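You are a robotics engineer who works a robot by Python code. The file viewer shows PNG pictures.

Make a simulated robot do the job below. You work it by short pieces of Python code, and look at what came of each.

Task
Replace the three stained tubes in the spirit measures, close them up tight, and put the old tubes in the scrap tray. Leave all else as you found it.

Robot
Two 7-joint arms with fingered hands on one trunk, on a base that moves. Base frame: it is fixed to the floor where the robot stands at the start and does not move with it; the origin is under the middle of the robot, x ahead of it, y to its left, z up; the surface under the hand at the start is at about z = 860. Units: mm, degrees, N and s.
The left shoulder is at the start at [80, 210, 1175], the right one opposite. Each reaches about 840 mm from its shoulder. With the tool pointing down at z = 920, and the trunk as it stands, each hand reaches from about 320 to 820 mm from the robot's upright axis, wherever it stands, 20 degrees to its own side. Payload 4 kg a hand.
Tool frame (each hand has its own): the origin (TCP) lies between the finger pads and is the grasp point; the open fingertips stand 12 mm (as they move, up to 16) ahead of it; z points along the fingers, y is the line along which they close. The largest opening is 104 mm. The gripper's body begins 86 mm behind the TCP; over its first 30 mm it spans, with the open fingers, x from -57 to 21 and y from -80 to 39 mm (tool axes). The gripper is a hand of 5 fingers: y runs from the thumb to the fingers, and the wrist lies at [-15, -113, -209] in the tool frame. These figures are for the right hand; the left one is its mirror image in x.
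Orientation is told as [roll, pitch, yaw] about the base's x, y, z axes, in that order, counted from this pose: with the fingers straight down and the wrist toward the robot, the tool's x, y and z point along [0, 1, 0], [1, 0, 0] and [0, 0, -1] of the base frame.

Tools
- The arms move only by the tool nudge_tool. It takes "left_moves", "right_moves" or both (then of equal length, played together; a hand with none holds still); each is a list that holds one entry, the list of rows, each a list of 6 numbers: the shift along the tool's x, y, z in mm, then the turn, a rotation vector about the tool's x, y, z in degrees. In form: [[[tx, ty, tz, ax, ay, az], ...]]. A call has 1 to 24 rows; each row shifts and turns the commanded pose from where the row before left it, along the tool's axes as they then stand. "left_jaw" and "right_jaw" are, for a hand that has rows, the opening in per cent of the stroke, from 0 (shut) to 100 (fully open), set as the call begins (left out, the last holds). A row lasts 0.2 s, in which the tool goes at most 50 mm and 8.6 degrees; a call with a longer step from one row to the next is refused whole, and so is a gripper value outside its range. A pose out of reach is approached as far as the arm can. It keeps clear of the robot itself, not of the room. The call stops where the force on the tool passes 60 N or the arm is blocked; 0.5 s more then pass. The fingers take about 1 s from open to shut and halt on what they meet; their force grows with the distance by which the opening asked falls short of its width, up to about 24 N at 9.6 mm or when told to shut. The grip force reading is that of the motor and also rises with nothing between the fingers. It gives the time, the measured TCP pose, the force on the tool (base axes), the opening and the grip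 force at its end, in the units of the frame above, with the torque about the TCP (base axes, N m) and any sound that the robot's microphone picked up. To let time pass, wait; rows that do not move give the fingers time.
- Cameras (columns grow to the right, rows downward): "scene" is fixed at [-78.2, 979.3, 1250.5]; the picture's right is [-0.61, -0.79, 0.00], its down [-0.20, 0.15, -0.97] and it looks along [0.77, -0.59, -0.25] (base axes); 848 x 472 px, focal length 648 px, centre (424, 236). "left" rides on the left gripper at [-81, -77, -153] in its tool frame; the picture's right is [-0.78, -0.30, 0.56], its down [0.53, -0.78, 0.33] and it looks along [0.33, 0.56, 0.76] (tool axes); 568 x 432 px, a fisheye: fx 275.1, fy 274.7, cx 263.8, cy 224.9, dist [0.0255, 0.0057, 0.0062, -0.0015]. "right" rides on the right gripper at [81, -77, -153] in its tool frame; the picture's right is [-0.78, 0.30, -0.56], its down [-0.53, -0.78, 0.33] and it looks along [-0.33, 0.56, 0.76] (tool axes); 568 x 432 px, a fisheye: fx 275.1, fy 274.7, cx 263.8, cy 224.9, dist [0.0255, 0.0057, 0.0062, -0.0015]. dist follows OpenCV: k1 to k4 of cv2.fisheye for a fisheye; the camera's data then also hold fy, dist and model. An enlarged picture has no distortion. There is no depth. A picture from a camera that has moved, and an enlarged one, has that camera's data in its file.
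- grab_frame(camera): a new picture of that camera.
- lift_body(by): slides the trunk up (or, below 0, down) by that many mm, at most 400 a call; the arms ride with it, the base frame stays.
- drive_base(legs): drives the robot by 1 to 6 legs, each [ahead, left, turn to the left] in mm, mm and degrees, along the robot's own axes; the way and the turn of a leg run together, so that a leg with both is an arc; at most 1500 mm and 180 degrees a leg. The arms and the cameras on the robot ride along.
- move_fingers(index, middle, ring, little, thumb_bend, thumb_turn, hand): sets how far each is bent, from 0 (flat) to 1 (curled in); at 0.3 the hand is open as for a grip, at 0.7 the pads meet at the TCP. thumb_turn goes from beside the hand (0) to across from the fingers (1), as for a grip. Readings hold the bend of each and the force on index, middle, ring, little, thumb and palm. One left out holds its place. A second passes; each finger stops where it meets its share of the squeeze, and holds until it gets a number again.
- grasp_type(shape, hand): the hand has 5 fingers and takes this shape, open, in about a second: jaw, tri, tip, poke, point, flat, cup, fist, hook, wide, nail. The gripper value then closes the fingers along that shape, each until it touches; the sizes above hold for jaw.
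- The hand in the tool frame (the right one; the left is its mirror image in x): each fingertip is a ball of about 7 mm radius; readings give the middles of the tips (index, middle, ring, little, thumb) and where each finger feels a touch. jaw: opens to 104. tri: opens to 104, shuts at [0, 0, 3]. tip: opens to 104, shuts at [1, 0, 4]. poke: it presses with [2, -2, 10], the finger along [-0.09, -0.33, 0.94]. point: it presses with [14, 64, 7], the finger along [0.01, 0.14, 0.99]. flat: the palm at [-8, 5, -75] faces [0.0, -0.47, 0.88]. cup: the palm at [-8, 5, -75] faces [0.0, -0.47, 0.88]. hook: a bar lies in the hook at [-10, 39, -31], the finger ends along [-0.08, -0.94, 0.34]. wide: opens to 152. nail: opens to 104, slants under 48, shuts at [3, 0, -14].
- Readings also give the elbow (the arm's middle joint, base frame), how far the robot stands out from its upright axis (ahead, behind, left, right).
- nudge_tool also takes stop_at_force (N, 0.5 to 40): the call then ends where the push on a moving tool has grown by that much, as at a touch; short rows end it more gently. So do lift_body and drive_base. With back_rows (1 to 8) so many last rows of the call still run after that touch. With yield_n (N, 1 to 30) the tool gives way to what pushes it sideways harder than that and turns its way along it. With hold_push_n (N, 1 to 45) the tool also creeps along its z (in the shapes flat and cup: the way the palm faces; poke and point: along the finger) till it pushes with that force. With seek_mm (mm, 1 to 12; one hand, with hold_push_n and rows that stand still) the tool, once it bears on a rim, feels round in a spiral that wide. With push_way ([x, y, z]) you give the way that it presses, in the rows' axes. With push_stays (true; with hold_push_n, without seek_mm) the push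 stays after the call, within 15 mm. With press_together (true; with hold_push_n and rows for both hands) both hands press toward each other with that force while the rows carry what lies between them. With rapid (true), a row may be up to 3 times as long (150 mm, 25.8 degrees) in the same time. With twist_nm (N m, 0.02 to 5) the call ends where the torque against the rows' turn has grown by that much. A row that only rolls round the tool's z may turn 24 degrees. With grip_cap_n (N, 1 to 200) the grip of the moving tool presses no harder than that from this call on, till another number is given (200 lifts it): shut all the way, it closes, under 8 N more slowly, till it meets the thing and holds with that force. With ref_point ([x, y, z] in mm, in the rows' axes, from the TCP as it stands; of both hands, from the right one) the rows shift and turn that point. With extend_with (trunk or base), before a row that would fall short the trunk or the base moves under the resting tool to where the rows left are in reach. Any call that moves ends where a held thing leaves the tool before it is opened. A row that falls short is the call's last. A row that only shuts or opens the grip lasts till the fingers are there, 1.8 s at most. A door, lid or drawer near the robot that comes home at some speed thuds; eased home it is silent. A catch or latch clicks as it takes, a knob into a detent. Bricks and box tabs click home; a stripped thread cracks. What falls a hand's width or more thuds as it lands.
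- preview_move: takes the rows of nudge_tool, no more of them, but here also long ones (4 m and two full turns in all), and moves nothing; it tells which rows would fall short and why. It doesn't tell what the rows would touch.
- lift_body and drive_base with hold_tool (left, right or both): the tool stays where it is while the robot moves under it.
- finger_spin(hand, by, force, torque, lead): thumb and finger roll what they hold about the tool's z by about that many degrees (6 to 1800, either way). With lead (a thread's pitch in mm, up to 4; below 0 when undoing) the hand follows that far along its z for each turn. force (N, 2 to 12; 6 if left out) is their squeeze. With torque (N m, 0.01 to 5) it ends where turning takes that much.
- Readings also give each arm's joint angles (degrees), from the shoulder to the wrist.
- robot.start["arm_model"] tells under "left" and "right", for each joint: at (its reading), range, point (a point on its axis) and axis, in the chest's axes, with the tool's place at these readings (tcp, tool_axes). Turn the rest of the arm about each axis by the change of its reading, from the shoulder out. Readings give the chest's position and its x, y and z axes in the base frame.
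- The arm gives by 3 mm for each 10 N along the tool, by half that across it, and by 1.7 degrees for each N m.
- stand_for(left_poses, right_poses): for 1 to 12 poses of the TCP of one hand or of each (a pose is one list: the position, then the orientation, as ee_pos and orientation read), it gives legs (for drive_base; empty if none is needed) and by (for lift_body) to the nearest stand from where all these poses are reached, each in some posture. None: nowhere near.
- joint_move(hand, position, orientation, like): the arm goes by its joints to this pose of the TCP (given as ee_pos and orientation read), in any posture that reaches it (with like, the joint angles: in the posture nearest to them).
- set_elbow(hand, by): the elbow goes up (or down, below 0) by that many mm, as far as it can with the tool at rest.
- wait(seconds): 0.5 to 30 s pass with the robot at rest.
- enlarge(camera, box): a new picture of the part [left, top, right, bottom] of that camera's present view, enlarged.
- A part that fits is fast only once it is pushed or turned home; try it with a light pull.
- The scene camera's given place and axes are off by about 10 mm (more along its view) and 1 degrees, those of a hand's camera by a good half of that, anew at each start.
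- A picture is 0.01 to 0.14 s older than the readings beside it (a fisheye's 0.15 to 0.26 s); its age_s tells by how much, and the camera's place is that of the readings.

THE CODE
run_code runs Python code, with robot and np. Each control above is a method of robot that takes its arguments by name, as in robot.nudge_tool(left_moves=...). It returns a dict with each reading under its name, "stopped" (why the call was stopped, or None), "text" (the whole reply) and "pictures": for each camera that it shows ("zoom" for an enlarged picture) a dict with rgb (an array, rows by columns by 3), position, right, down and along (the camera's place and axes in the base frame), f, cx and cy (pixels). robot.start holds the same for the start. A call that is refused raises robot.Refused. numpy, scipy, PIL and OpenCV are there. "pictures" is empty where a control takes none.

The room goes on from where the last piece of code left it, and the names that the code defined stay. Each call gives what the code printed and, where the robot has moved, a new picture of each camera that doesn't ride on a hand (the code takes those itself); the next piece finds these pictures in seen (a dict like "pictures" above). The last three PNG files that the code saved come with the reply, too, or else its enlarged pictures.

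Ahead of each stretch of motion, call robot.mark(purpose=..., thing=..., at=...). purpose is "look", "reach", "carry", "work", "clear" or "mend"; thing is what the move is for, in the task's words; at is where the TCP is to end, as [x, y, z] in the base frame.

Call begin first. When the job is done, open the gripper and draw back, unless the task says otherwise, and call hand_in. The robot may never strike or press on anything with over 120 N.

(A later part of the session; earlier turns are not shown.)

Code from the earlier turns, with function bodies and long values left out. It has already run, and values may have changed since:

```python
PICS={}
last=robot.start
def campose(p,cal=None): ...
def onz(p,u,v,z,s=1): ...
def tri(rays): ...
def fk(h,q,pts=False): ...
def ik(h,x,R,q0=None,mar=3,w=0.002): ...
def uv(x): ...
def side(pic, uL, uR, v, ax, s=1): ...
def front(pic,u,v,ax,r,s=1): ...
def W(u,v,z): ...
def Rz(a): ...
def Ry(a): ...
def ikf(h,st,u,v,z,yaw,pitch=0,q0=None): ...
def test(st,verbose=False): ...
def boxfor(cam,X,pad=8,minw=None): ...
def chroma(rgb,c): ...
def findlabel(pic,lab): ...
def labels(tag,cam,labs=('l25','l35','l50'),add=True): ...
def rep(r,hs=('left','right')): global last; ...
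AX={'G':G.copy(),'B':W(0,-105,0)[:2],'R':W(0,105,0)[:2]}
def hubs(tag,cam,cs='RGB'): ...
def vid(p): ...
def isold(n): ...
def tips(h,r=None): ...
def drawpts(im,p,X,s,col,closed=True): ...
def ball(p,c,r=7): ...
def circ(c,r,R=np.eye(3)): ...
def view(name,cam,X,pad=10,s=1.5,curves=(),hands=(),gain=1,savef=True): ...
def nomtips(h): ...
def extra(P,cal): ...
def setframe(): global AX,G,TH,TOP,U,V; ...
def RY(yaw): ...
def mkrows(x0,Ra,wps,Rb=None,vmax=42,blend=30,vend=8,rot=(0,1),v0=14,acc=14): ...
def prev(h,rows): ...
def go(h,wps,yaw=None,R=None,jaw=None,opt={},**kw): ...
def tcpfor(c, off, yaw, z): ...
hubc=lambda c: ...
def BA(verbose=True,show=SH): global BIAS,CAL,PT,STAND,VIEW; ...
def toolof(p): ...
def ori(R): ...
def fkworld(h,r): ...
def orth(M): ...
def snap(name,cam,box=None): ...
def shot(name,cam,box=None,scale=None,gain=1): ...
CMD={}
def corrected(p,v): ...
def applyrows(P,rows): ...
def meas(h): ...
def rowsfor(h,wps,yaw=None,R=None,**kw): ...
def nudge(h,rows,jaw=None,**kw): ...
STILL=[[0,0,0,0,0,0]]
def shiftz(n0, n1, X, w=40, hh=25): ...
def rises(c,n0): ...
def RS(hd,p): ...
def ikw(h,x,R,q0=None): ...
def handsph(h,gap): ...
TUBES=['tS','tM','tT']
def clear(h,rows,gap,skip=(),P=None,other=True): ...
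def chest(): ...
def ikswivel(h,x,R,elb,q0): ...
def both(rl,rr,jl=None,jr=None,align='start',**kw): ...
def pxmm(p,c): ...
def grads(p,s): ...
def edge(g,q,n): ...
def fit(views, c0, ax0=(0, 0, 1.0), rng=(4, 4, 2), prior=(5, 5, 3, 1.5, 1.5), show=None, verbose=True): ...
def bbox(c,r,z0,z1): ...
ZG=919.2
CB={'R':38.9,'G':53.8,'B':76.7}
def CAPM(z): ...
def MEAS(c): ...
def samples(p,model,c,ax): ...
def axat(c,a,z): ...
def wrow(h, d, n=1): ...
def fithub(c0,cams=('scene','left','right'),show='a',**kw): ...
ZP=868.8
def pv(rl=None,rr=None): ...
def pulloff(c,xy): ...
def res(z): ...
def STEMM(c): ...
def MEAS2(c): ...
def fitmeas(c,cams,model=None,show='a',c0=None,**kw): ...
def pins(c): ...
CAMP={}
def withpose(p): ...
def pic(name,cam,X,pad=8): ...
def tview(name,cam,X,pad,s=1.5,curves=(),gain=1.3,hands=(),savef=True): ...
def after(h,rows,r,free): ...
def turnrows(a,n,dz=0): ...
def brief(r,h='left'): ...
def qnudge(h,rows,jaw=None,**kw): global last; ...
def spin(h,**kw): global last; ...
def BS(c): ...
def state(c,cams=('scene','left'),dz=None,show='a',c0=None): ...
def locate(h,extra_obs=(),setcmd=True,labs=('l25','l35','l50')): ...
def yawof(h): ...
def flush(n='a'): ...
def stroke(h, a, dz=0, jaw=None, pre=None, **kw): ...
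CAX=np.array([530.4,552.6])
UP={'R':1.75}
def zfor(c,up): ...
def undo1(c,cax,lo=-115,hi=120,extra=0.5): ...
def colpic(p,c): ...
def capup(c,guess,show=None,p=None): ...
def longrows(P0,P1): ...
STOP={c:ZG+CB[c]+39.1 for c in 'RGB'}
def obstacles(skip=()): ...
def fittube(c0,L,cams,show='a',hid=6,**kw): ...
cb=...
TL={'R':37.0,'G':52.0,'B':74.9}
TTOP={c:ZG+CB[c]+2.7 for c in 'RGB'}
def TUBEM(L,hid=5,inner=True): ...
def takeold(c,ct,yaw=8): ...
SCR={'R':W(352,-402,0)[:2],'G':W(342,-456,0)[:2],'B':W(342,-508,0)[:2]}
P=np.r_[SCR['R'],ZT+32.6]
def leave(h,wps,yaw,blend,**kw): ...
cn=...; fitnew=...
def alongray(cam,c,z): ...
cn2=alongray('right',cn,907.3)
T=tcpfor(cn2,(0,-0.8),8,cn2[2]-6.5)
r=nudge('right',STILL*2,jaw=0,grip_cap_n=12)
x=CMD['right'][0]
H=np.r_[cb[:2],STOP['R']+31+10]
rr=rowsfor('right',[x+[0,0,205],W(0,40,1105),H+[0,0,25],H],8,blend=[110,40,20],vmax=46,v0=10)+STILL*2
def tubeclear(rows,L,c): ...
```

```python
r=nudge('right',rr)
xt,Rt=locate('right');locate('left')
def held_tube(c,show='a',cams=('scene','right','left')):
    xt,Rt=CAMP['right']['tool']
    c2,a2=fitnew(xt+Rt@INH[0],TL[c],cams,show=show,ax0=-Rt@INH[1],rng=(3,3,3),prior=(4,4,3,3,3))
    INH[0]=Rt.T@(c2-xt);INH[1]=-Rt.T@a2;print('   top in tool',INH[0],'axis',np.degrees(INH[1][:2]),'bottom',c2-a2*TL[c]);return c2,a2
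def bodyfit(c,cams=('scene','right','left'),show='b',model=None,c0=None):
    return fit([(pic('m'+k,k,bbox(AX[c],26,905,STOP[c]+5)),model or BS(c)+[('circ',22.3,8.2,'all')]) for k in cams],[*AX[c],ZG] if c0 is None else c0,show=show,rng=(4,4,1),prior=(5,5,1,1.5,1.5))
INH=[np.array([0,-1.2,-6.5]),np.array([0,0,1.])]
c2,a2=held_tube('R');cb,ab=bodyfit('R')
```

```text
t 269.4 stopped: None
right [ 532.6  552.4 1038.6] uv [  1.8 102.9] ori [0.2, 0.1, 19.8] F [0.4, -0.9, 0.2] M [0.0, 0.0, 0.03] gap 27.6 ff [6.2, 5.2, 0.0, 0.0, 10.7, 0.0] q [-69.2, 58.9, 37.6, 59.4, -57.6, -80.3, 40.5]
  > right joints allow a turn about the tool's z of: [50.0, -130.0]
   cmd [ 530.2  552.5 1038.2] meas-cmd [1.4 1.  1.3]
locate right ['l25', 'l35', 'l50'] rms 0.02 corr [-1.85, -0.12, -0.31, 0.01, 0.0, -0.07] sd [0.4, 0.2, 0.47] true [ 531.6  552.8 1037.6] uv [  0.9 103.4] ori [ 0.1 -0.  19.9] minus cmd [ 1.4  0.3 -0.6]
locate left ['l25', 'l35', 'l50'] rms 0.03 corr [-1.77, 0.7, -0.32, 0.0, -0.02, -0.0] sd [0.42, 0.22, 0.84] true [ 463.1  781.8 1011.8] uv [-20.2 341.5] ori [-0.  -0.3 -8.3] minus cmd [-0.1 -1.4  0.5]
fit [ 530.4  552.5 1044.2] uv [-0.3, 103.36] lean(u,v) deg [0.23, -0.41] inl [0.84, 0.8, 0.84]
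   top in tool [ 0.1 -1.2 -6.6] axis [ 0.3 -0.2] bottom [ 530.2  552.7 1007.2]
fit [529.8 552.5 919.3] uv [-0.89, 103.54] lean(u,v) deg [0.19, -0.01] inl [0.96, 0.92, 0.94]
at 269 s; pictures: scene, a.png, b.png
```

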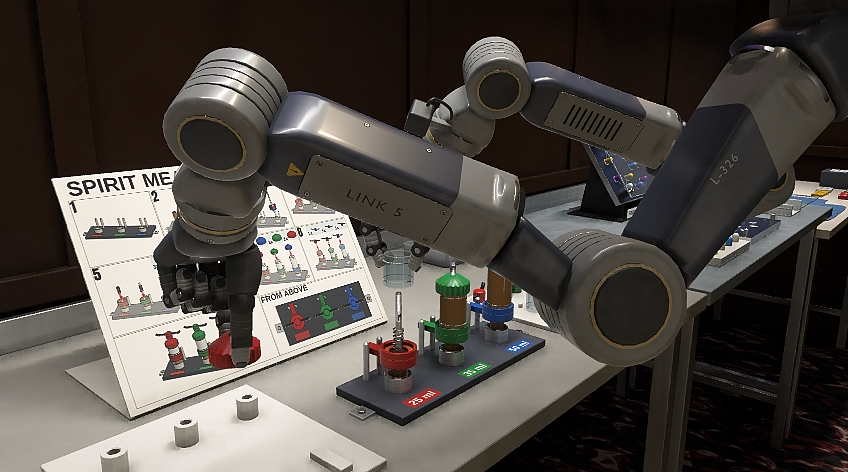

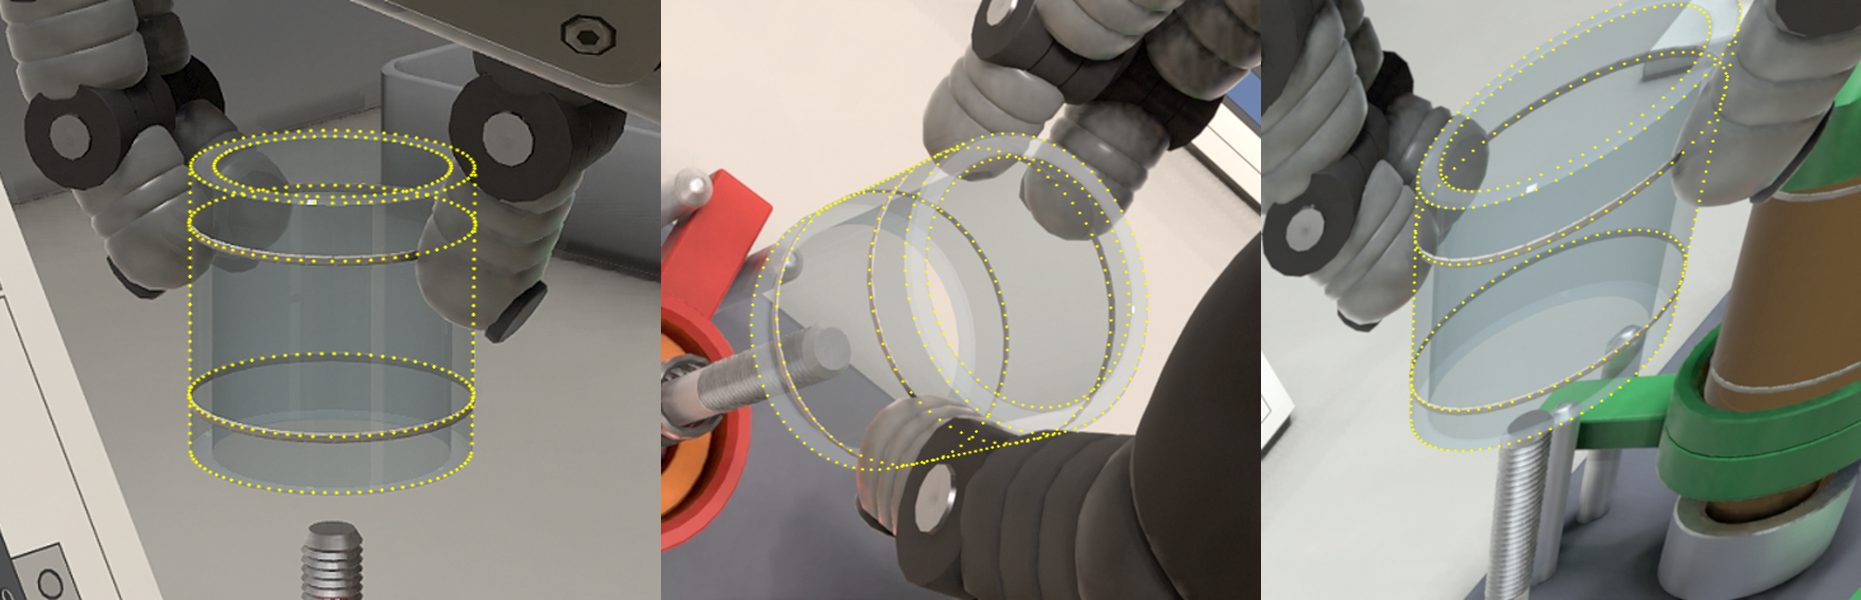

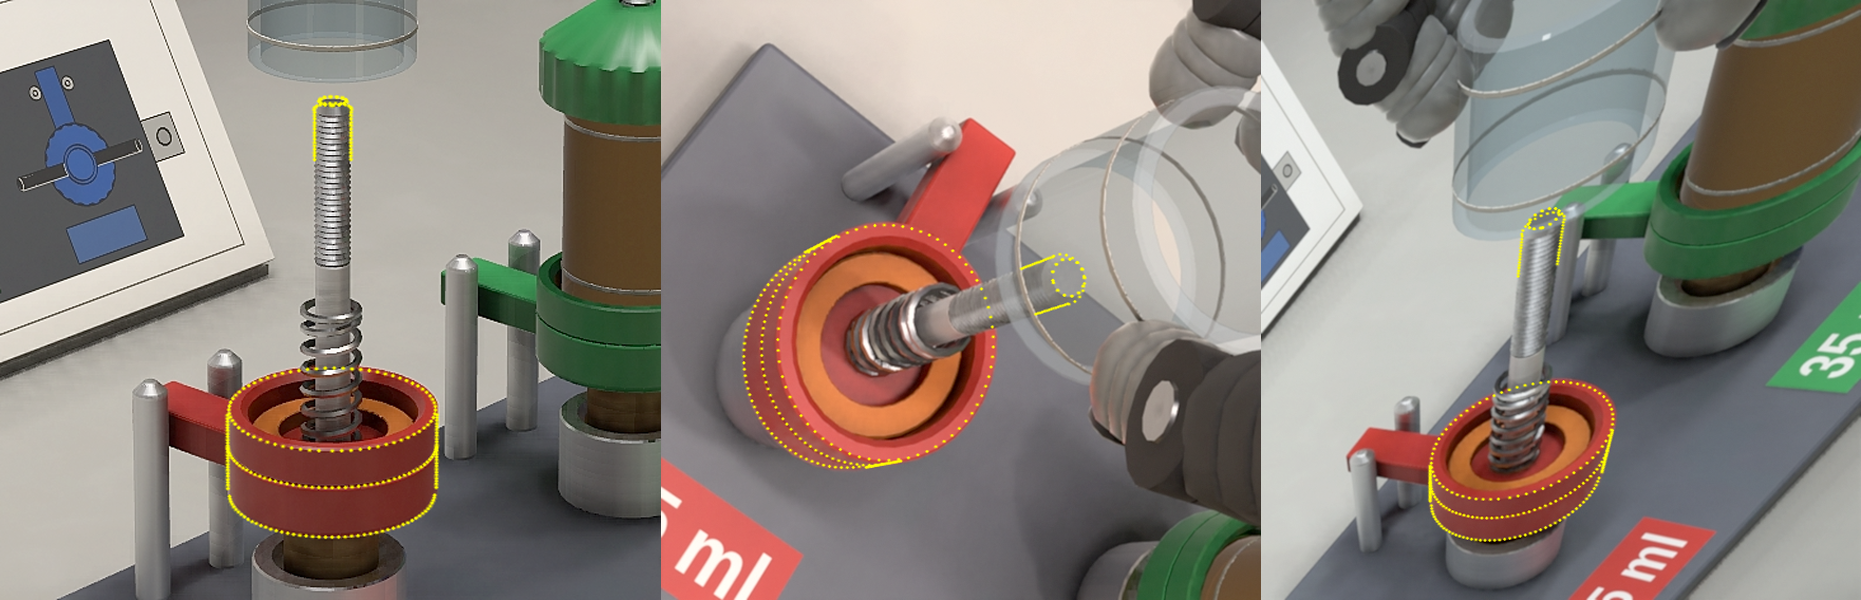

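```python
def seat_tube(c,c2,a2,cb,cams=('scene','right','left')):
    d=np.r_[cb[:2],932]-(c2-a2*TL[c]);T=CMD['right'][0]+d
    r=nudge('right',rowsfor('right',[np.r_[T[:2],CMD['right'][0][2]-10],T],blend=8,v0=8,acc=7,vmax=22,vend=5)+STILL*2)
    locate('right');c2,a2=held_tube(c,cams=cams);d=np.r_[cb[:2],0]-np.r_[(c2-a2*TL[c])[:2],0];print('off',d)
    if np.linalg.norm(d)>2.5:print('too far off');return
    r=nudge('right',wrow('right',d+[0,0,-2.5])+wrow('right',[0,0,-10],5),stop_at_force=3)
    locate('right');c2,a2=held_tube(c,cams=cams);print('seat should be',TTOP[c])
seat_tube('R',c2,a2,cb)
```

```text
t 271.1 stopped: None
right [529.6 552.1 962.7] uv [ -1.2 103.2] ori [0.1, 0.1, 19.8] F [0.2, 0.7, -1.1] M [0.0, 0.0, -0.02] gap 27.6 ff [6.2, 5.2, 0.0, 0.0, 10.6, 0.1] q [-68.5, 52.4, 37.8, 54.5, -55.8, -72.6, 47.2]
  > right joints allow a turn about the tool's z of: [40.0, -130.0]
   cmd [531.2 552.6 962.4] meas-cmd [-2.8  0.2  0.6]
locate right ['l25', 'l35', 'l50'] rms 0.02 corr [-0.56, -1.56, 0.42, -0.08, -0.04, 0.04] sd [0.24, 0.11, 0.41] true [530.1 551.3 963. ] uv [ -0.8 102.3] ori [ 0.1  0.  19.8] minus cmd [-1.1 -1.3  0.7]
fit [529.1 550.9 969.5] uv [-1.96, 102.09] lean(u,v) deg [-0.08, -0.79] inl [0.75, 0.78, 0.83]
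   top in tool [-0.  -1.1 -6.5] axis [0.7 0.2] bottom [529.  551.4 932.5]
off [0.8 1.1 0. ]
t 272.5 stopped: None
right [533.7 550.8 952.9] uv [  2.6 101.1] ori [0.2, 0.0, 19.8] F [0.2, 0.0, 3.0] M [-0.01, -0.01, -0.04] gap 27.5 ff [5.7, 5.5, 0.0, 0.1, 10.6, 0.0] q [-68.1, 51.7, 37.7, 53.5, -55.6, -71.3, 48.1]
  > right joints allow a turn about the tool's z of: [40.0, -120.0]
   cmd [530.9 552.4 950.5] meas-cmd [ 2.1 -1.7  2.7]
locate right ['l25', 'l35', 'l50'] rms 0.02 corr [-1.18, -0.77, 1.09, -0.15, -0.03, -0.01] sd [0.22, 0.11, 0.4] true [532.3 551.8 954.9] uv [  1.4 102.4] ori [ 0.1 -0.  19.9] minus cmd [ 1.3 -0.6  4.4]
fit [531.4 551.2 960.8] uv [0.37, 101.89] lean(u,v) deg [0.43, -0.5] inl [0.67, 0.7, 0.84]
   top in tool [-0.3 -1.  -5.9] axis [ 0.5 -0.4] bottom [531.1 551.4 923.8]
seat should be 960.8000000000001
at 273 s; pictures: scene, a.png
```

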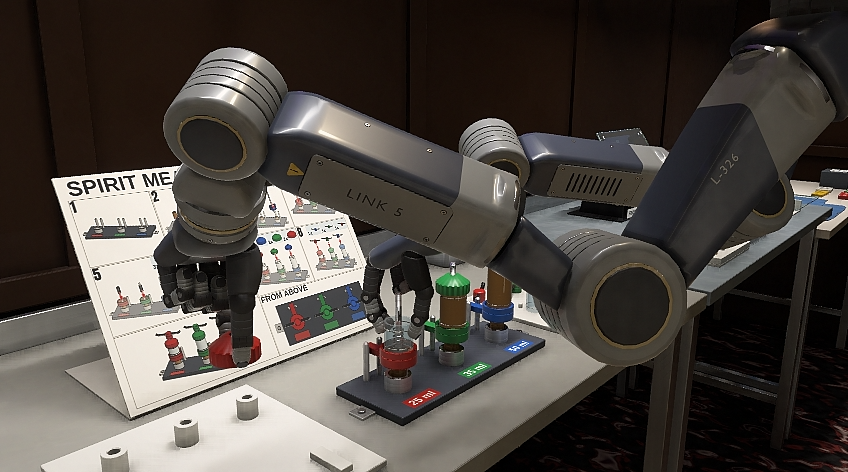

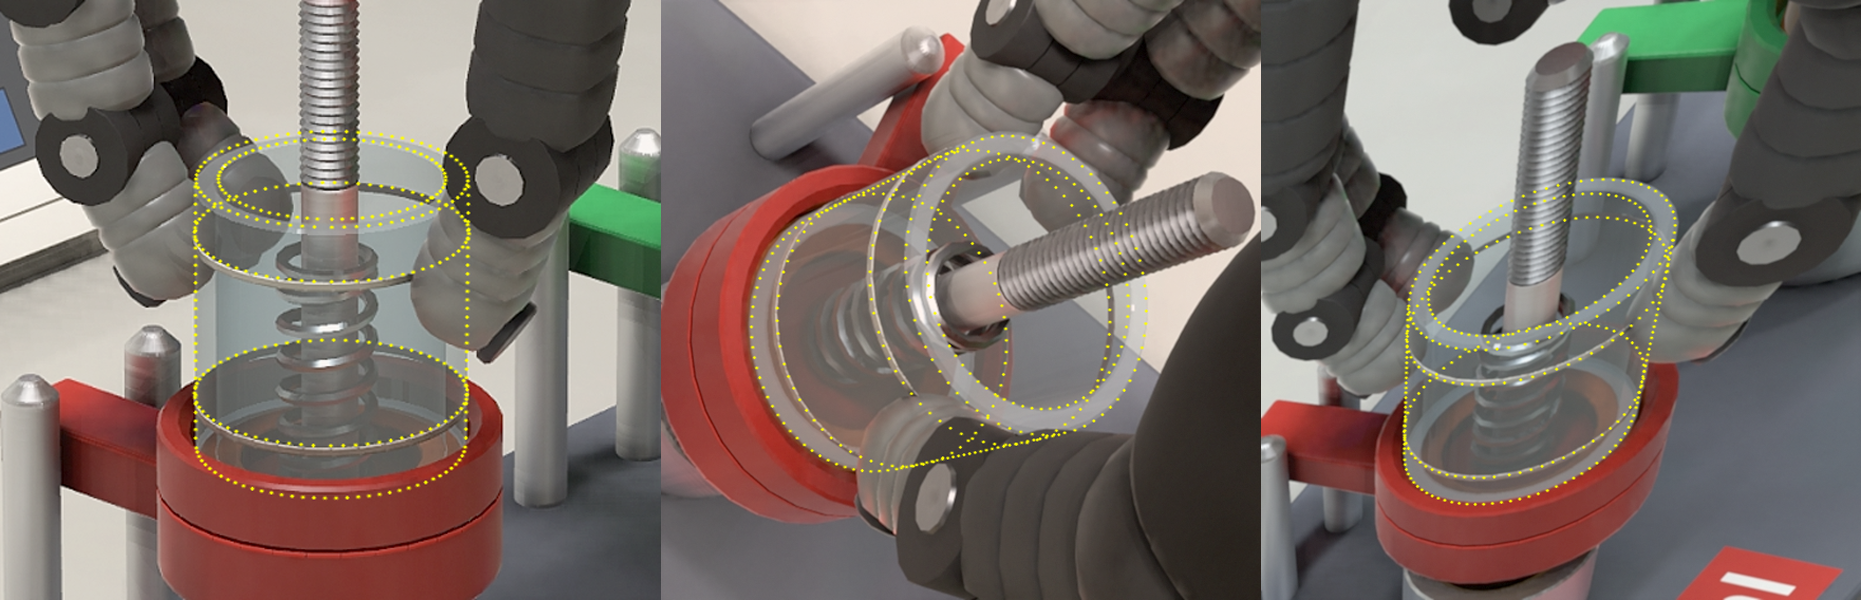

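```python
x=CMD['right'][0]
rr=STILL+wrow('right',[0,0,4]);P0=applyrows(CMD['right'],rr)
rr+=mkrows(P0[0],P0[1],[np.r_[x[:2],1095],W(20,-100,1100),W(50,-300,1080)],RY(10),blend=[50,60],v0=14,vmax=46)
clear('right',rr,50,other=False)
H=np.r_[cb[:2],STOP['R']+11.5+7]
rl=rowsfor('left',[W(-5,200,1050),H+[0,0,22],H],10,blend=[50,20],vmax=30,vend=5)+STILL*2
rl=STILL*7+rl;print(len(rl),len(rr));clear('left',rl,40,other=False,skip='R')
if pv(rl,rr):
    robot.mark(purpose='carry',thing='cap of the 25 ml measure',at=[*cb[:2],973])
    r=both(rl,rr,jr=50)
    xt,Rt=locate('left');locate('right')
    CAPF=[('cyl',22.55,1,12),('circ',22.3,0,'front'),('circ',22.4,13.6,'back'),('circ',4.3,23.2,'all'),('circ',4.3,23.2,'all')]
    def held_cap(show='a',cams=('scene','left')):
        xt,Rt=CAMP['left']['tool'];c0=xt+Rt@INC[0];X=bbox(c0,26,c0[2]-18,c0[2]+27)
        c2,a2=fit([(pic('c'+k,k,X),CAPF) for k in cams],c0,-Rt@INC[1],show=show,rng=(3,3,3),prior=(4,4,3,4,4))
        INC[0]=Rt.T@(c2-xt);INC[1]=-Rt.T@a2;print('   cap bottom in tool',INC[0],'axis',np.degrees(INC[1][:2]));return c2,a2
    INC=[np.array([0,-1,13.]),np.array([0,0,1.])]
    cc,ac=held_cap();cb,ab=bodyfit('R',('scene','left'),model=BS('R'));ct,at=fitnew(np.r_[cb[:2],TTOP['R']],37,('scene','left'),show='c',rng=(3,3,1))
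```

```text
clear {'Rpin': 19, 'R': 4, 'Rstem': 18, 'G': 39}
20 17
clear {}
   preview: every row is in reach
t 278.2 stopped: None
left [ 529.   553.8 1016.5] uv [ -1.4 105. ] ori [0.2, 0.1, 21.3] F [0.0, 0.6, -0.8] M [0.01, 0.02, 0.03] gap 37.2 ff [13.4, 0.0, 0.0, 0.0, 13.3, 0.1] q [16.5, 23.2, -19.5, 107.7, 8.2, -92.3, 1.8]
right [ 660.5  166.9 1075.8] uv [  49.6 -300.5] ori [0.2, 0.4, 21.5] F [-0.5, 0.4, 0.8] M [-0.02, 0.03, 0.01] gap 52.4 ff [0.1, 0.1, 0.0, 0.0, 0.0, 0.0] q [-46.4, 40.7, 59.4, 122.4, -27.0, -102.7, -28.6]
  > left joints allow a turn about the tool's z of: [200.0, -190.0]
  > right joints allow a turn about the tool's z of: [200.0, -30.0]
   cmd [ 529.8  552.5 1015.7] meas-cmd [-1.8  2.3  0.4]
   cmd [ 660.8  167.4 1080. ] meas-cmd [-1.2 -0.5 -3.4]
locate left ['l25', 'l35', 'l50'] rms 0.02 corr [-1.55, 0.62, -0.53, 0.02, -0.0, -0.02] sd [0.36, 0.26, 0.26] true [ 529.1  554.3 1016.4] uv [ -1.2 105.5] ori [ 0.2  0.2 21.4] minus cmd [-0.7  1.8  0.7]
locate right ['l50'] rms 0.02 corr [0.48, 0.71, 0.81, 0.03, -0.03, -0.02] sd [0.58, 0.57, 0.99] true [ 659.7  168.6 1076.3] uv [  49.1 -298.6] ori [ 0.2  0.3 21.5] minus cmd [-1.1  1.2 -3.7]
fit [ 529.1  553.  1001.5] uv [-1.54, 104.14] lean(u,v) deg [0.98, 0.7] inl [0.78, 0.9]
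   cap bottom in tool [-1.3 -0.5 14.9] axis [-0.7 -0.9]
fit [529.8 552.4 919.4] uv [-0.98, 103.42] lean(u,v) deg [-0.11, 0.58] inl [0.79, 0.78]
fit [530.4 551.6 960.6] uv [-0.48, 102.51] lean(u,v) deg [0.18, 0.23] inl [0.87, 0.71]
at 278 s; pictures: scene, a.png, b.png, c.png
```

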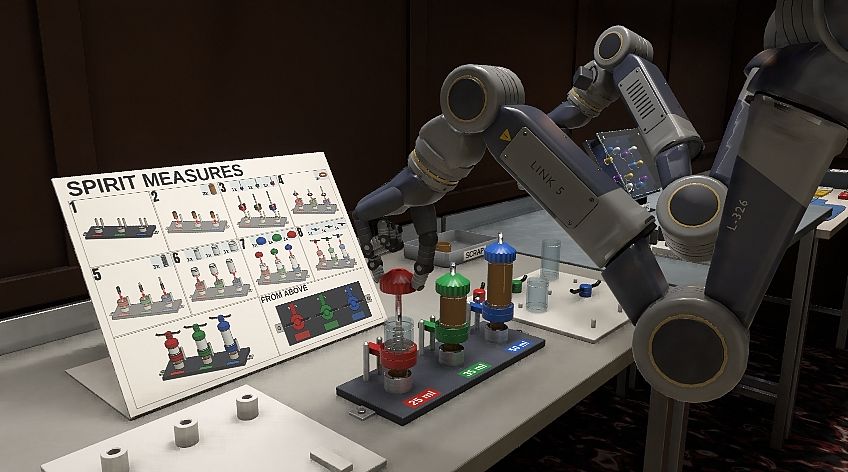

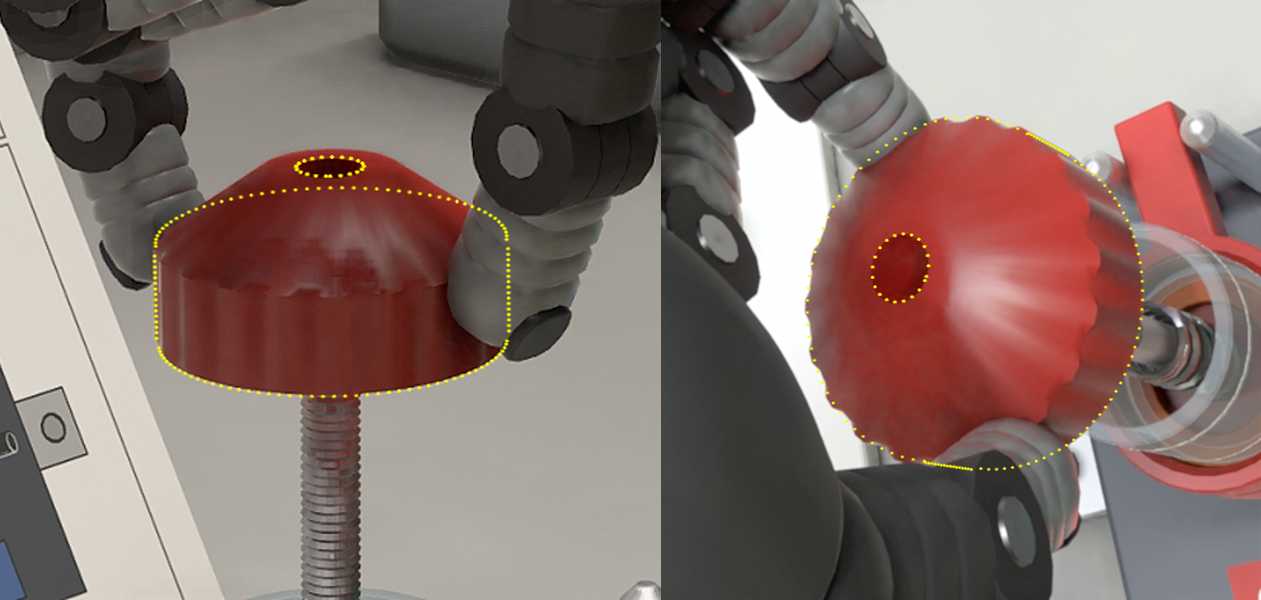

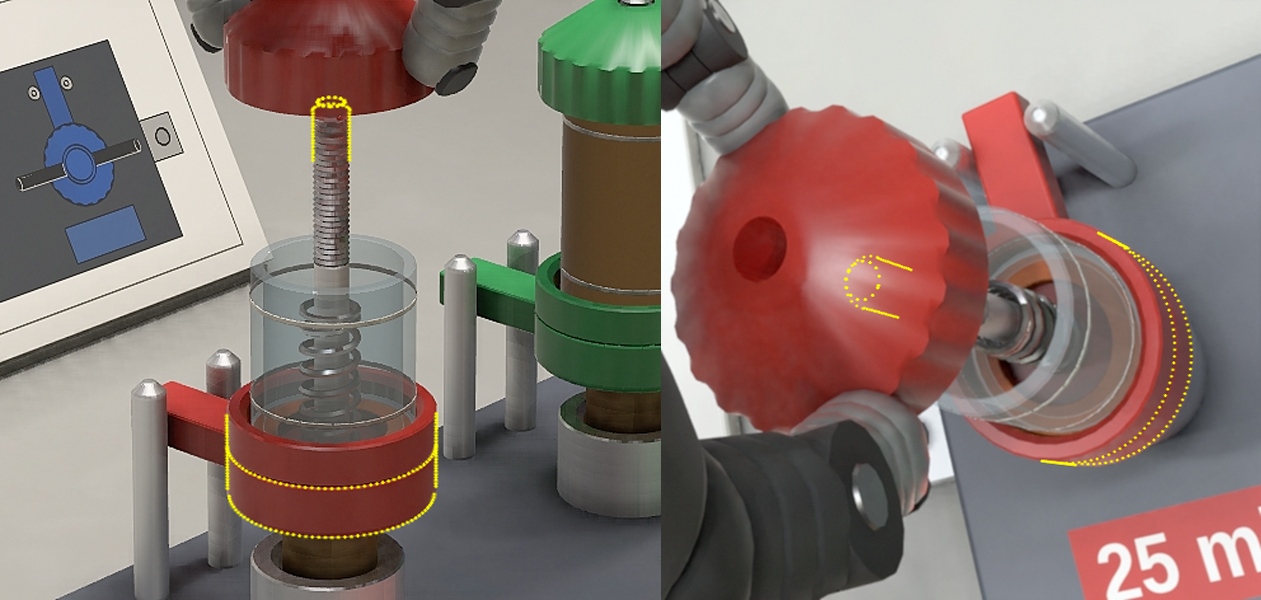

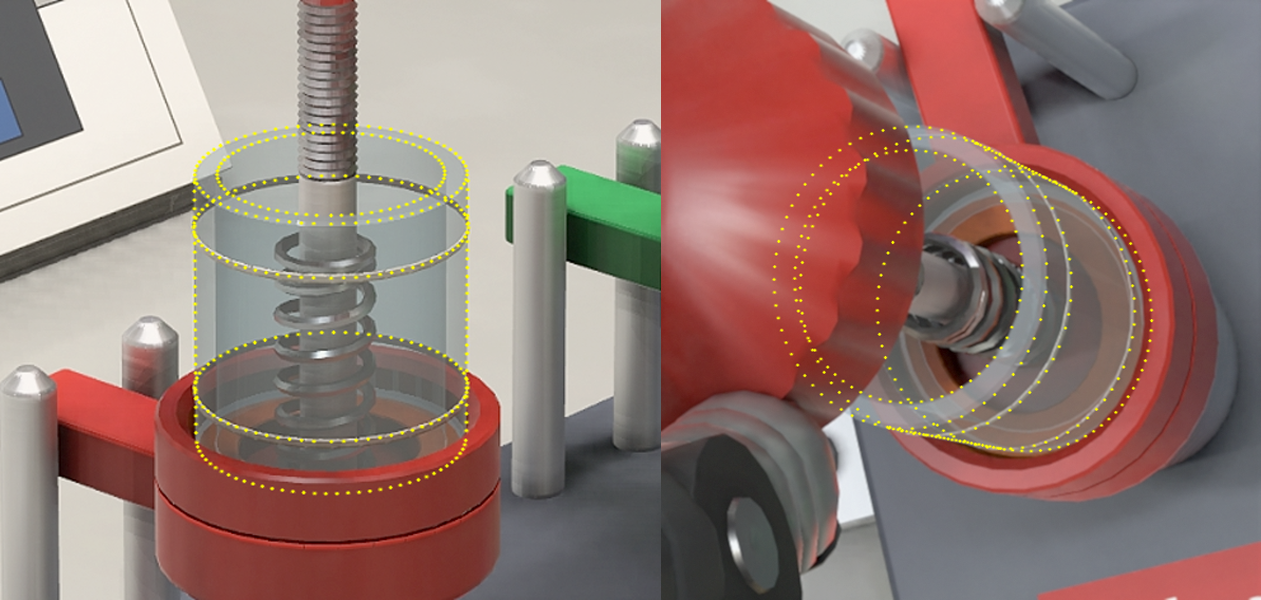

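```python
tip=np.array([530.2,552.5]);d=np.r_[tip-cc[:2],0]
r=nudge('left',wrow('left',d+[0,0,-2])+wrow('left',[0,0,-9],3)+wrow('left',[0,0,-33],7),stop_at_force=3)
xt,Rt=locate('left');cc,ac=held_cap();print('up',cc[2]-ZG-CB['R']);capup('R',cc[2]-ZG-CB['R'],True);flush('b')
```

```text
t 281.2 stopped: stopped in row 11 (left hand): the force on the tool changed by as much as was asked; the commanded pose now lies on the row's line, as far along as the tool got
left [531.8 553.2 975.5] uv [  1.2 103.8] ori [0.2, 0.1, 21.3] F [0.9, -0.3, 1.3] M [0.06, 0.0, 0.01] gap 36.8 ff [13.7, 0.0, 0.0, 0.0, 13.5, 0.1] q [16.7, 17.8, -19.9, 104.6, 6.5, -84.2, 0.5]
  > left joints allow a turn about the tool's z of: [200.0, -190.0]
  > stopped in row 11 (left hand): the force on the tool changed by as much as was asked; the commanded pose now lies on the row's line, as far along as the tool got
   cmd [530.9 554.  975.1] meas-cmd [0. 0. 0.]
locate left ['l25', 'l35'] rms 0.02 corr [-2.13, 0.32, 1.35, 0.01, 0.02, -0.0] sd [0.27, 0.26, 0.26] true [531.1 553.9 975.5] uv [  0.7 104.7] ori [ 0.2  0.1 21.4] minus cmd [ 0.2 -0.1  0.4]
fit [530.5 552.3 961.8] uv [-0.23, 103.22] lean(u,v) deg [0.79, 0.65] inl [0.78, 0.87]
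   cap bottom in tool [-1.3 -1.1 13.7] axis [-0.7 -0.8]
up 3.722896337308022
   cap up 3.9 body lift 0.03
at 281 s; pictures: scene, a.png, b.png
```

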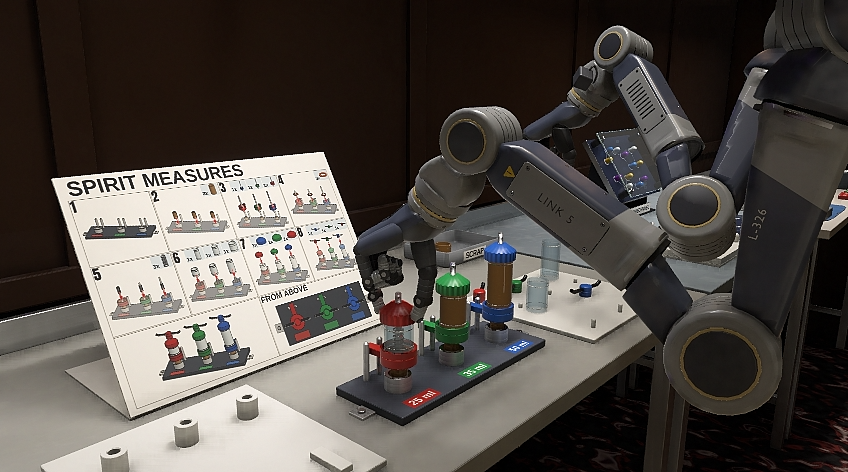

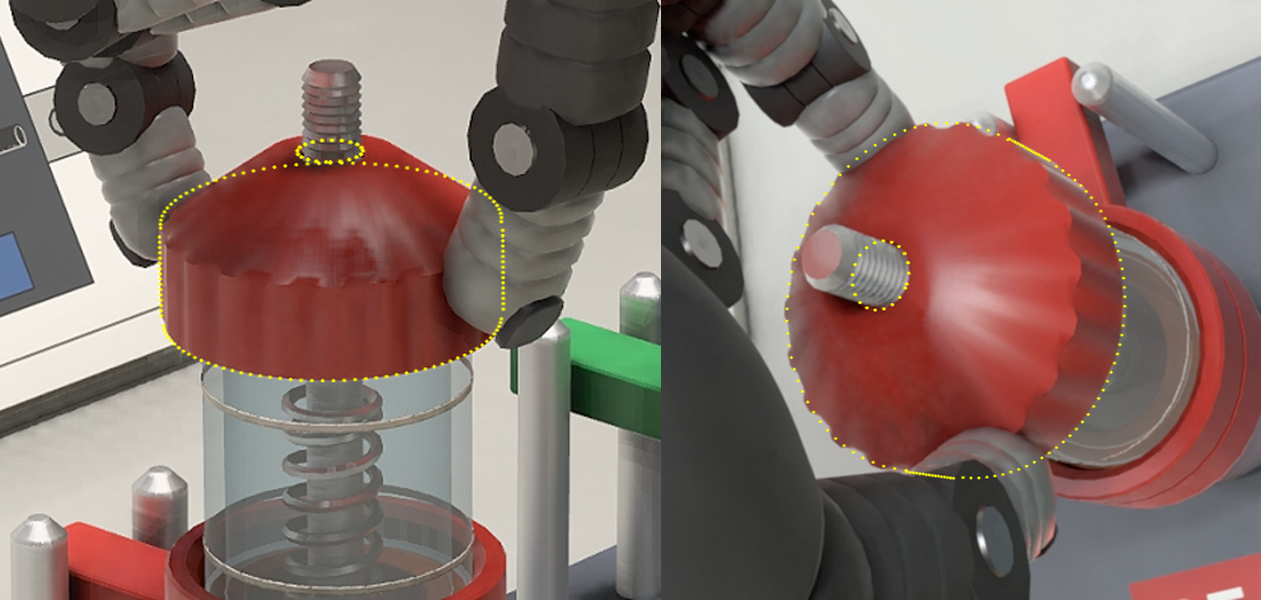

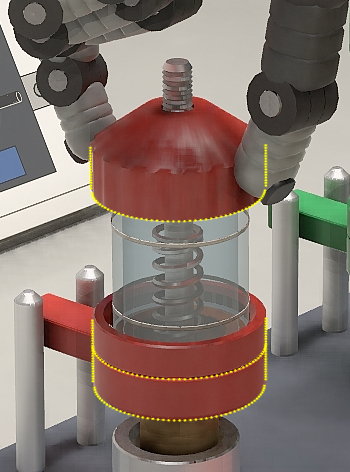

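```python
CAX=np.array([530.3,552.4]);robot.mark(purpose='work',thing='cap of the 25 ml measure',at=[*CAX,968.4])
rows=turnrows(145,7)+turnrows(-235,10);clear('left',rows,54,skip='R');pv(rows)
d=np.r_[CAX-CMD['left'][0][:2],-0.8]
r=stroke('left',-145,-0.5,pre=wrow('left',d),twist_nm=0.15);print(r['left_joint angles'],uv(np.array(r['left_elbow'])),r['left_elbow'][2])
capup('R',3.3,True);flush()
```

```text
clear {'Rpin': 39, 'G': 30, 'Gstem': 42}
   preview: every row is in reach
   yaw -123.4 Mz 0.01 F [0.6, -0.4, 4.6] gap 36.8 ff [13.3, 0.0, 0.1, 0.0, 13.5, 0.0]  []
[21.1, 65.0, -59.7, 43.6, 79.8, -115.4, -128.0] [-210.2  188.1] 1170.5
   cap up 3.24 body lift -0.13
at 283 s; pictures: scene, a.png
```

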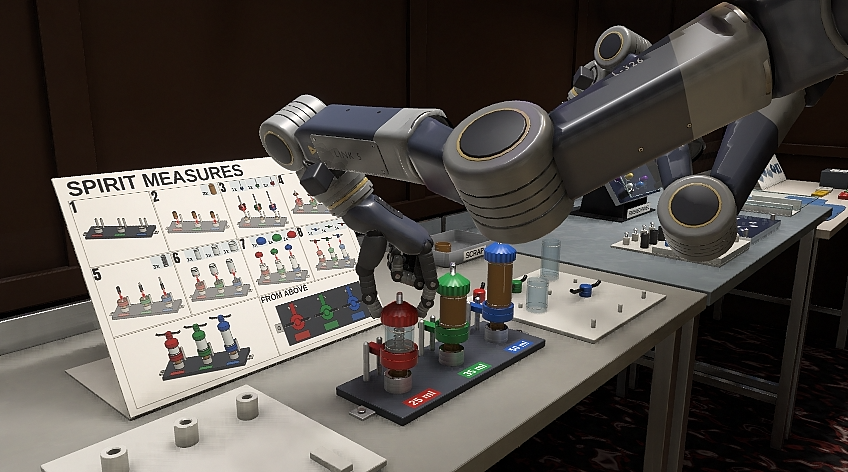

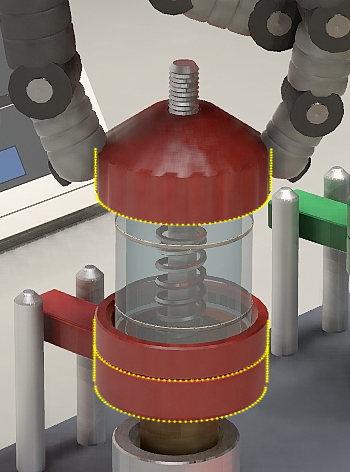

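```python
BIASUP={'R':0.16,'G':0.4,'B':0.59}
def doup1(c,cax,a,hi=100):
    z=zfor(c,UP[c]);d=np.r_[cax,z]-CMD['left'][0]
    stroke('left',hi-yawof('left'),d[2],jaw=52,pre=wrow('left',[d[0],d[1],0]))
    exp=UP[c]-a/360*1.25
    r=stroke('left',-a,-a/360*1.25-0.3,jaw=0,grip_cap_n=14,twist_nm=0.15)
    up,lift=capup(c,exp,True);up-=BIASUP[c];print('   expected',round(exp,2),'seen',round(up,2),'t',r['time'],r['left_joint angles'])
    UP[c]=exp;return up,exp
UP['R']=3.2
for k in range(3):
    up,exp=doup1('R',CAX,220)
    if abs(up-exp)>0.5 or last['stopped']:break
flush()
```

```text
yaw 111.6 Mz -0.01 F [-0.4, -0.1, -0.4] gap 53.9 ff [0.0, 0.0, 0.0, 0.0, 0.0, 0.1]  []
   yaw -107.9 Mz 0.04 F [0.9, 0.4, 0.5] gap 39.0 ff [12.3, 0.1, 0.0, 0.0, 13.2, 0.0]  []
   cap up 2.37 body lift -0.27
   expected 2.44 seen 2.21 t 292.5 [22.0, 57.7, -44.1, 49.1, 68.9, -115.1, -115.6]
   yaw 112.0 Mz 0.01 F [-0.7, -0.3, 0.5] gap 54.2 ff [0.0, 0.0, 0.0, 0.1, 0.1, 0.0]  []
   yaw -108.1 Mz 0.03 F [1.2, 1.2, 1.4] gap 39.2 ff [12.8, 0.0, 0.0, 0.1, 13.9, 0.1]  []
   cap up 1.44 body lift -0.19
   expected 1.67 seen 1.28 t 300.0 [22.3, 57.6, -44.3, 49.4, 69.3, -115.2, -115.6]
   yaw 111.9 Mz 0.0 F [0.6, -0.4, 0.3] gap 53.1 ff [0.1, 0.0, 0.1, 0.1, 0.0, 0.0]  []
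   yaw -108.0 Mz 0.05 F [0.9, 0.8, -0.7] gap 38.7 ff [12.3, 0.0, 0.1, 0.0, 13.5, 0.0]  []
   cap up 0.97 body lift -0.31
   expected 0.91 seen 0.81 t 308.5 [21.8, 57.3, -43.2, 49.0, 68.1, -115.4, -115.8]
at 308 s; pictures: scene, a.png
```

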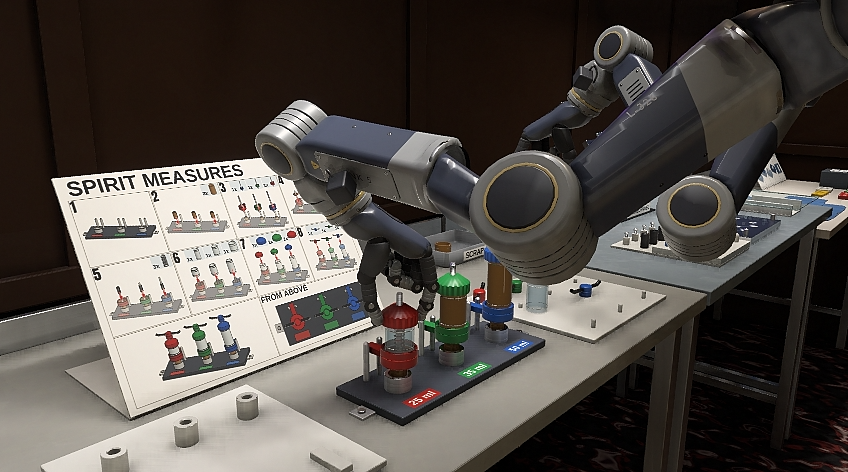

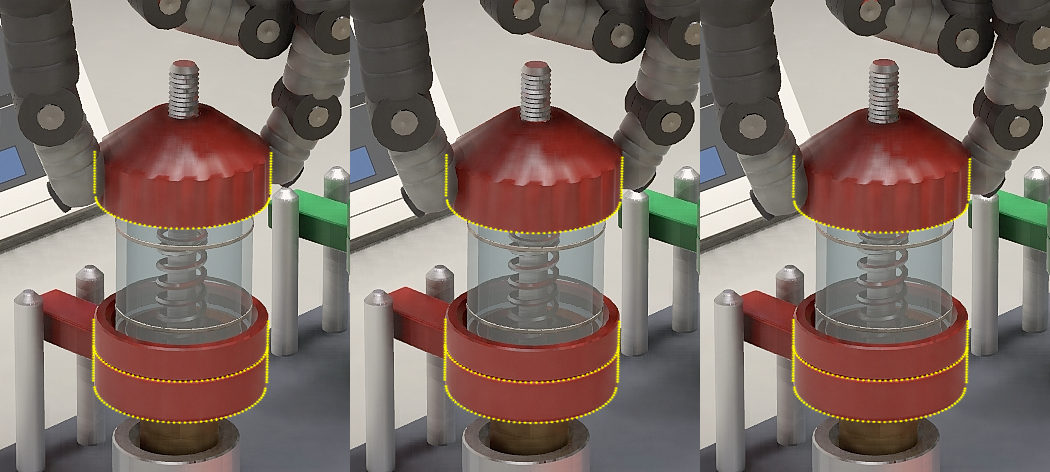

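```python
up,exp=doup1('R',CAX,190)
d=np.r_[CAX,zfor('R',0.1)]-CMD['left'][0]
stroke('left',55-yawof('left'),d[2],jaw=52)
r=qnudge('left',STILL+turnrows(30,3)+turnrows(90,15),jaw=0,grip_cap_n=200,twist_nm=0.12)
print(yawof('left'),r['left_fingertips'][0],r['left_fingertips'][4]);capup('R',0,True);flush()
```

```text
yaw 111.6 Mz 0.0 F [-0.3, 0.2, -0.3] gap 53.8 ff [0.0, 0.1, 0.0, 0.0, 0.0, 0.0]  []
   yaw -78.5 Mz 0.04 F [0.6, 0.4, 2.6] gap 39.0 ff [13.6, 0.1, 0.0, 0.0, 12.8, 0.1]  []
   cap up 0.22 body lift -0.4
   expected 0.25 seen 0.06 t 315.6 [15.0, 43.7, -9.7, 63.2, 45.2, -115.5, -96.9]
   yaw 66.8 Mz 0.01 F [0.5, 0.5, 0.4] gap 54.0 ff [0.0, 0.1, 0.0, 0.0, 0.0, 0.0]  []
   yaw -6.0 Mz 0.27 F [-0.1, 3.7, -0.1] gap 42.7 ff [23.7, 0.1, 0.0, 0.1, 26.0, 0.0] stopped in row 12 (left hand): the torque grew by the amount asked; the commanded pose is now the measured one []
-17.596733085697792 [-20.5, 21.2, 3.8] [-4.4, -28.1, 2.9]
   cap up 0.58 body lift 1.09
at 323 s; pictures: scene, a.png
```

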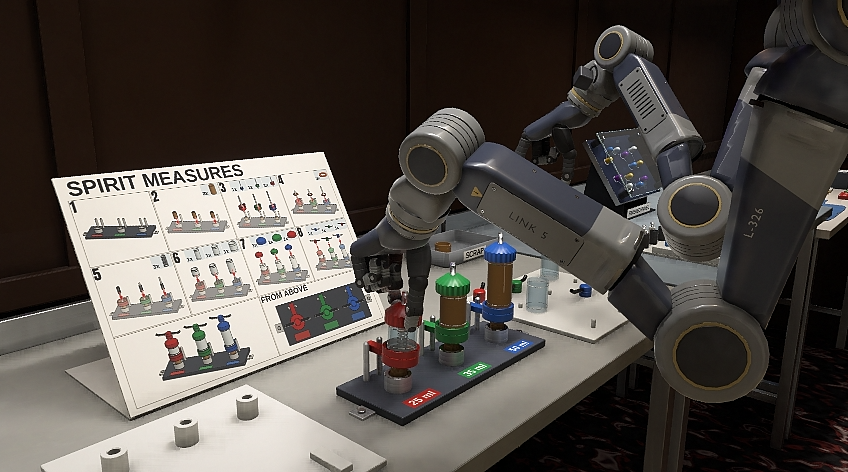

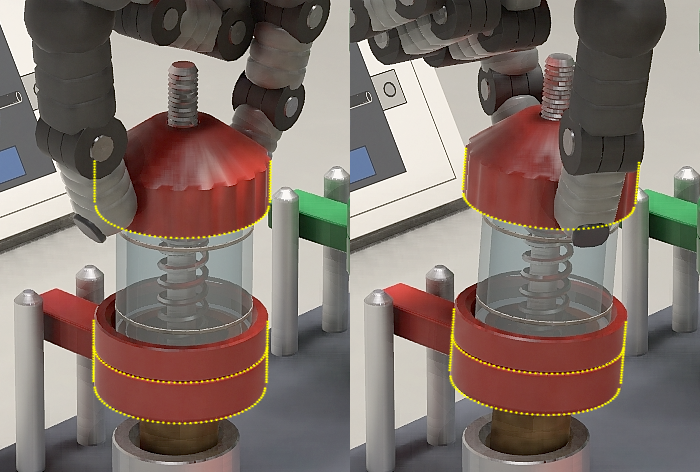

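```python
shot('a','left',[215,205,355,345],1.3)
r=qnudge('left',turnrows(-20,3));print(r['left_fingertips'][0],r['left_fingertips'][4])
robot.mark(purpose='mend',thing='cap of the 25 ml measure',at=[*CAX,969])
CMD['left']=(CMD['left'][0],RY(yawof('left')))
rl=STILL+rowsfor('left',[np.r_[CAX,1022]],30,v0=10,acc=8,vend=10,rot=(0.1,1))
r=nudge('left',rl,jaw=58)
r=rep(robot.grasp_type(shape='tri',hand='left'),('left',))
xt,Rt=locate('left');cR,aR=fitmeas('R',('scene','left'),show='c');capup('R',0,True);flush('b')
```

```text
yaw 13.8 Mz 0.08 F [0.6, 0.3, 0.0] gap 35.2 ff [24.7, 0.0, 0.0, 0.0, 24.3, 0.0]  []
[-3.3, 25.9, 3.2] [-4.6, -26.1, 2.6]
t 327.6 stopped: None
left [ 532.8  549.9 1024.7] uv [  1.5 100.4] ori [0.0, -0.5, 41.1] F [0.1, -0.3, 0.6] M [0.0, 0.03, -0.02] gap 61.5 ff [0.0, 0.1, 0.0, 0.0, 0.0, 0.0] q [-4.4, 22.9, -4.0, 108.1, -12.2, -95.6, 17.9]
  > left joints allow a turn about the tool's z of: [220.0, -170.0]
   cmd [ 530.3  552.4 1022. ] meas-cmd [ 1.4 -1.8  2.8]
t 328.5 stopped: None
left [ 533.5  550.3 1022.6] uv [  2.3 100.6] ori [0.0, -0.4, 41.5] F [0.0, 0.4, -0.4] M [-0.01, -0.01, 0.01] gap 100.7 ff [0.0, 0.1, 0.0, 0.0, 0.1, 0.0] q [-4.5, 22.9, -4.1, 107.9, -12.6, -95.6, 18.5]
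locate left ['l25', 'l35', 'l50'] rms 0.03 corr [-3.9, 1.43, 0.86, 0.06, 0.06, 0.1] sd [0.38, 0.28, 0.24] true [ 531.7  551.1 1023.7] uv [  0.6 101.8] ori [ 0.  -0.5 41.6] minus cmd [ 1.4 -1.3  1.7]
fit [529.6 552.5 919.2] uv [-1.14, 103.56] lean(u,v) deg [0.11, 0.31] inl [0.91, 0.89]
   cap up 0.28 body lift -0.05
at 329 s; pictures: scene, a.png, c.png, b.png
```

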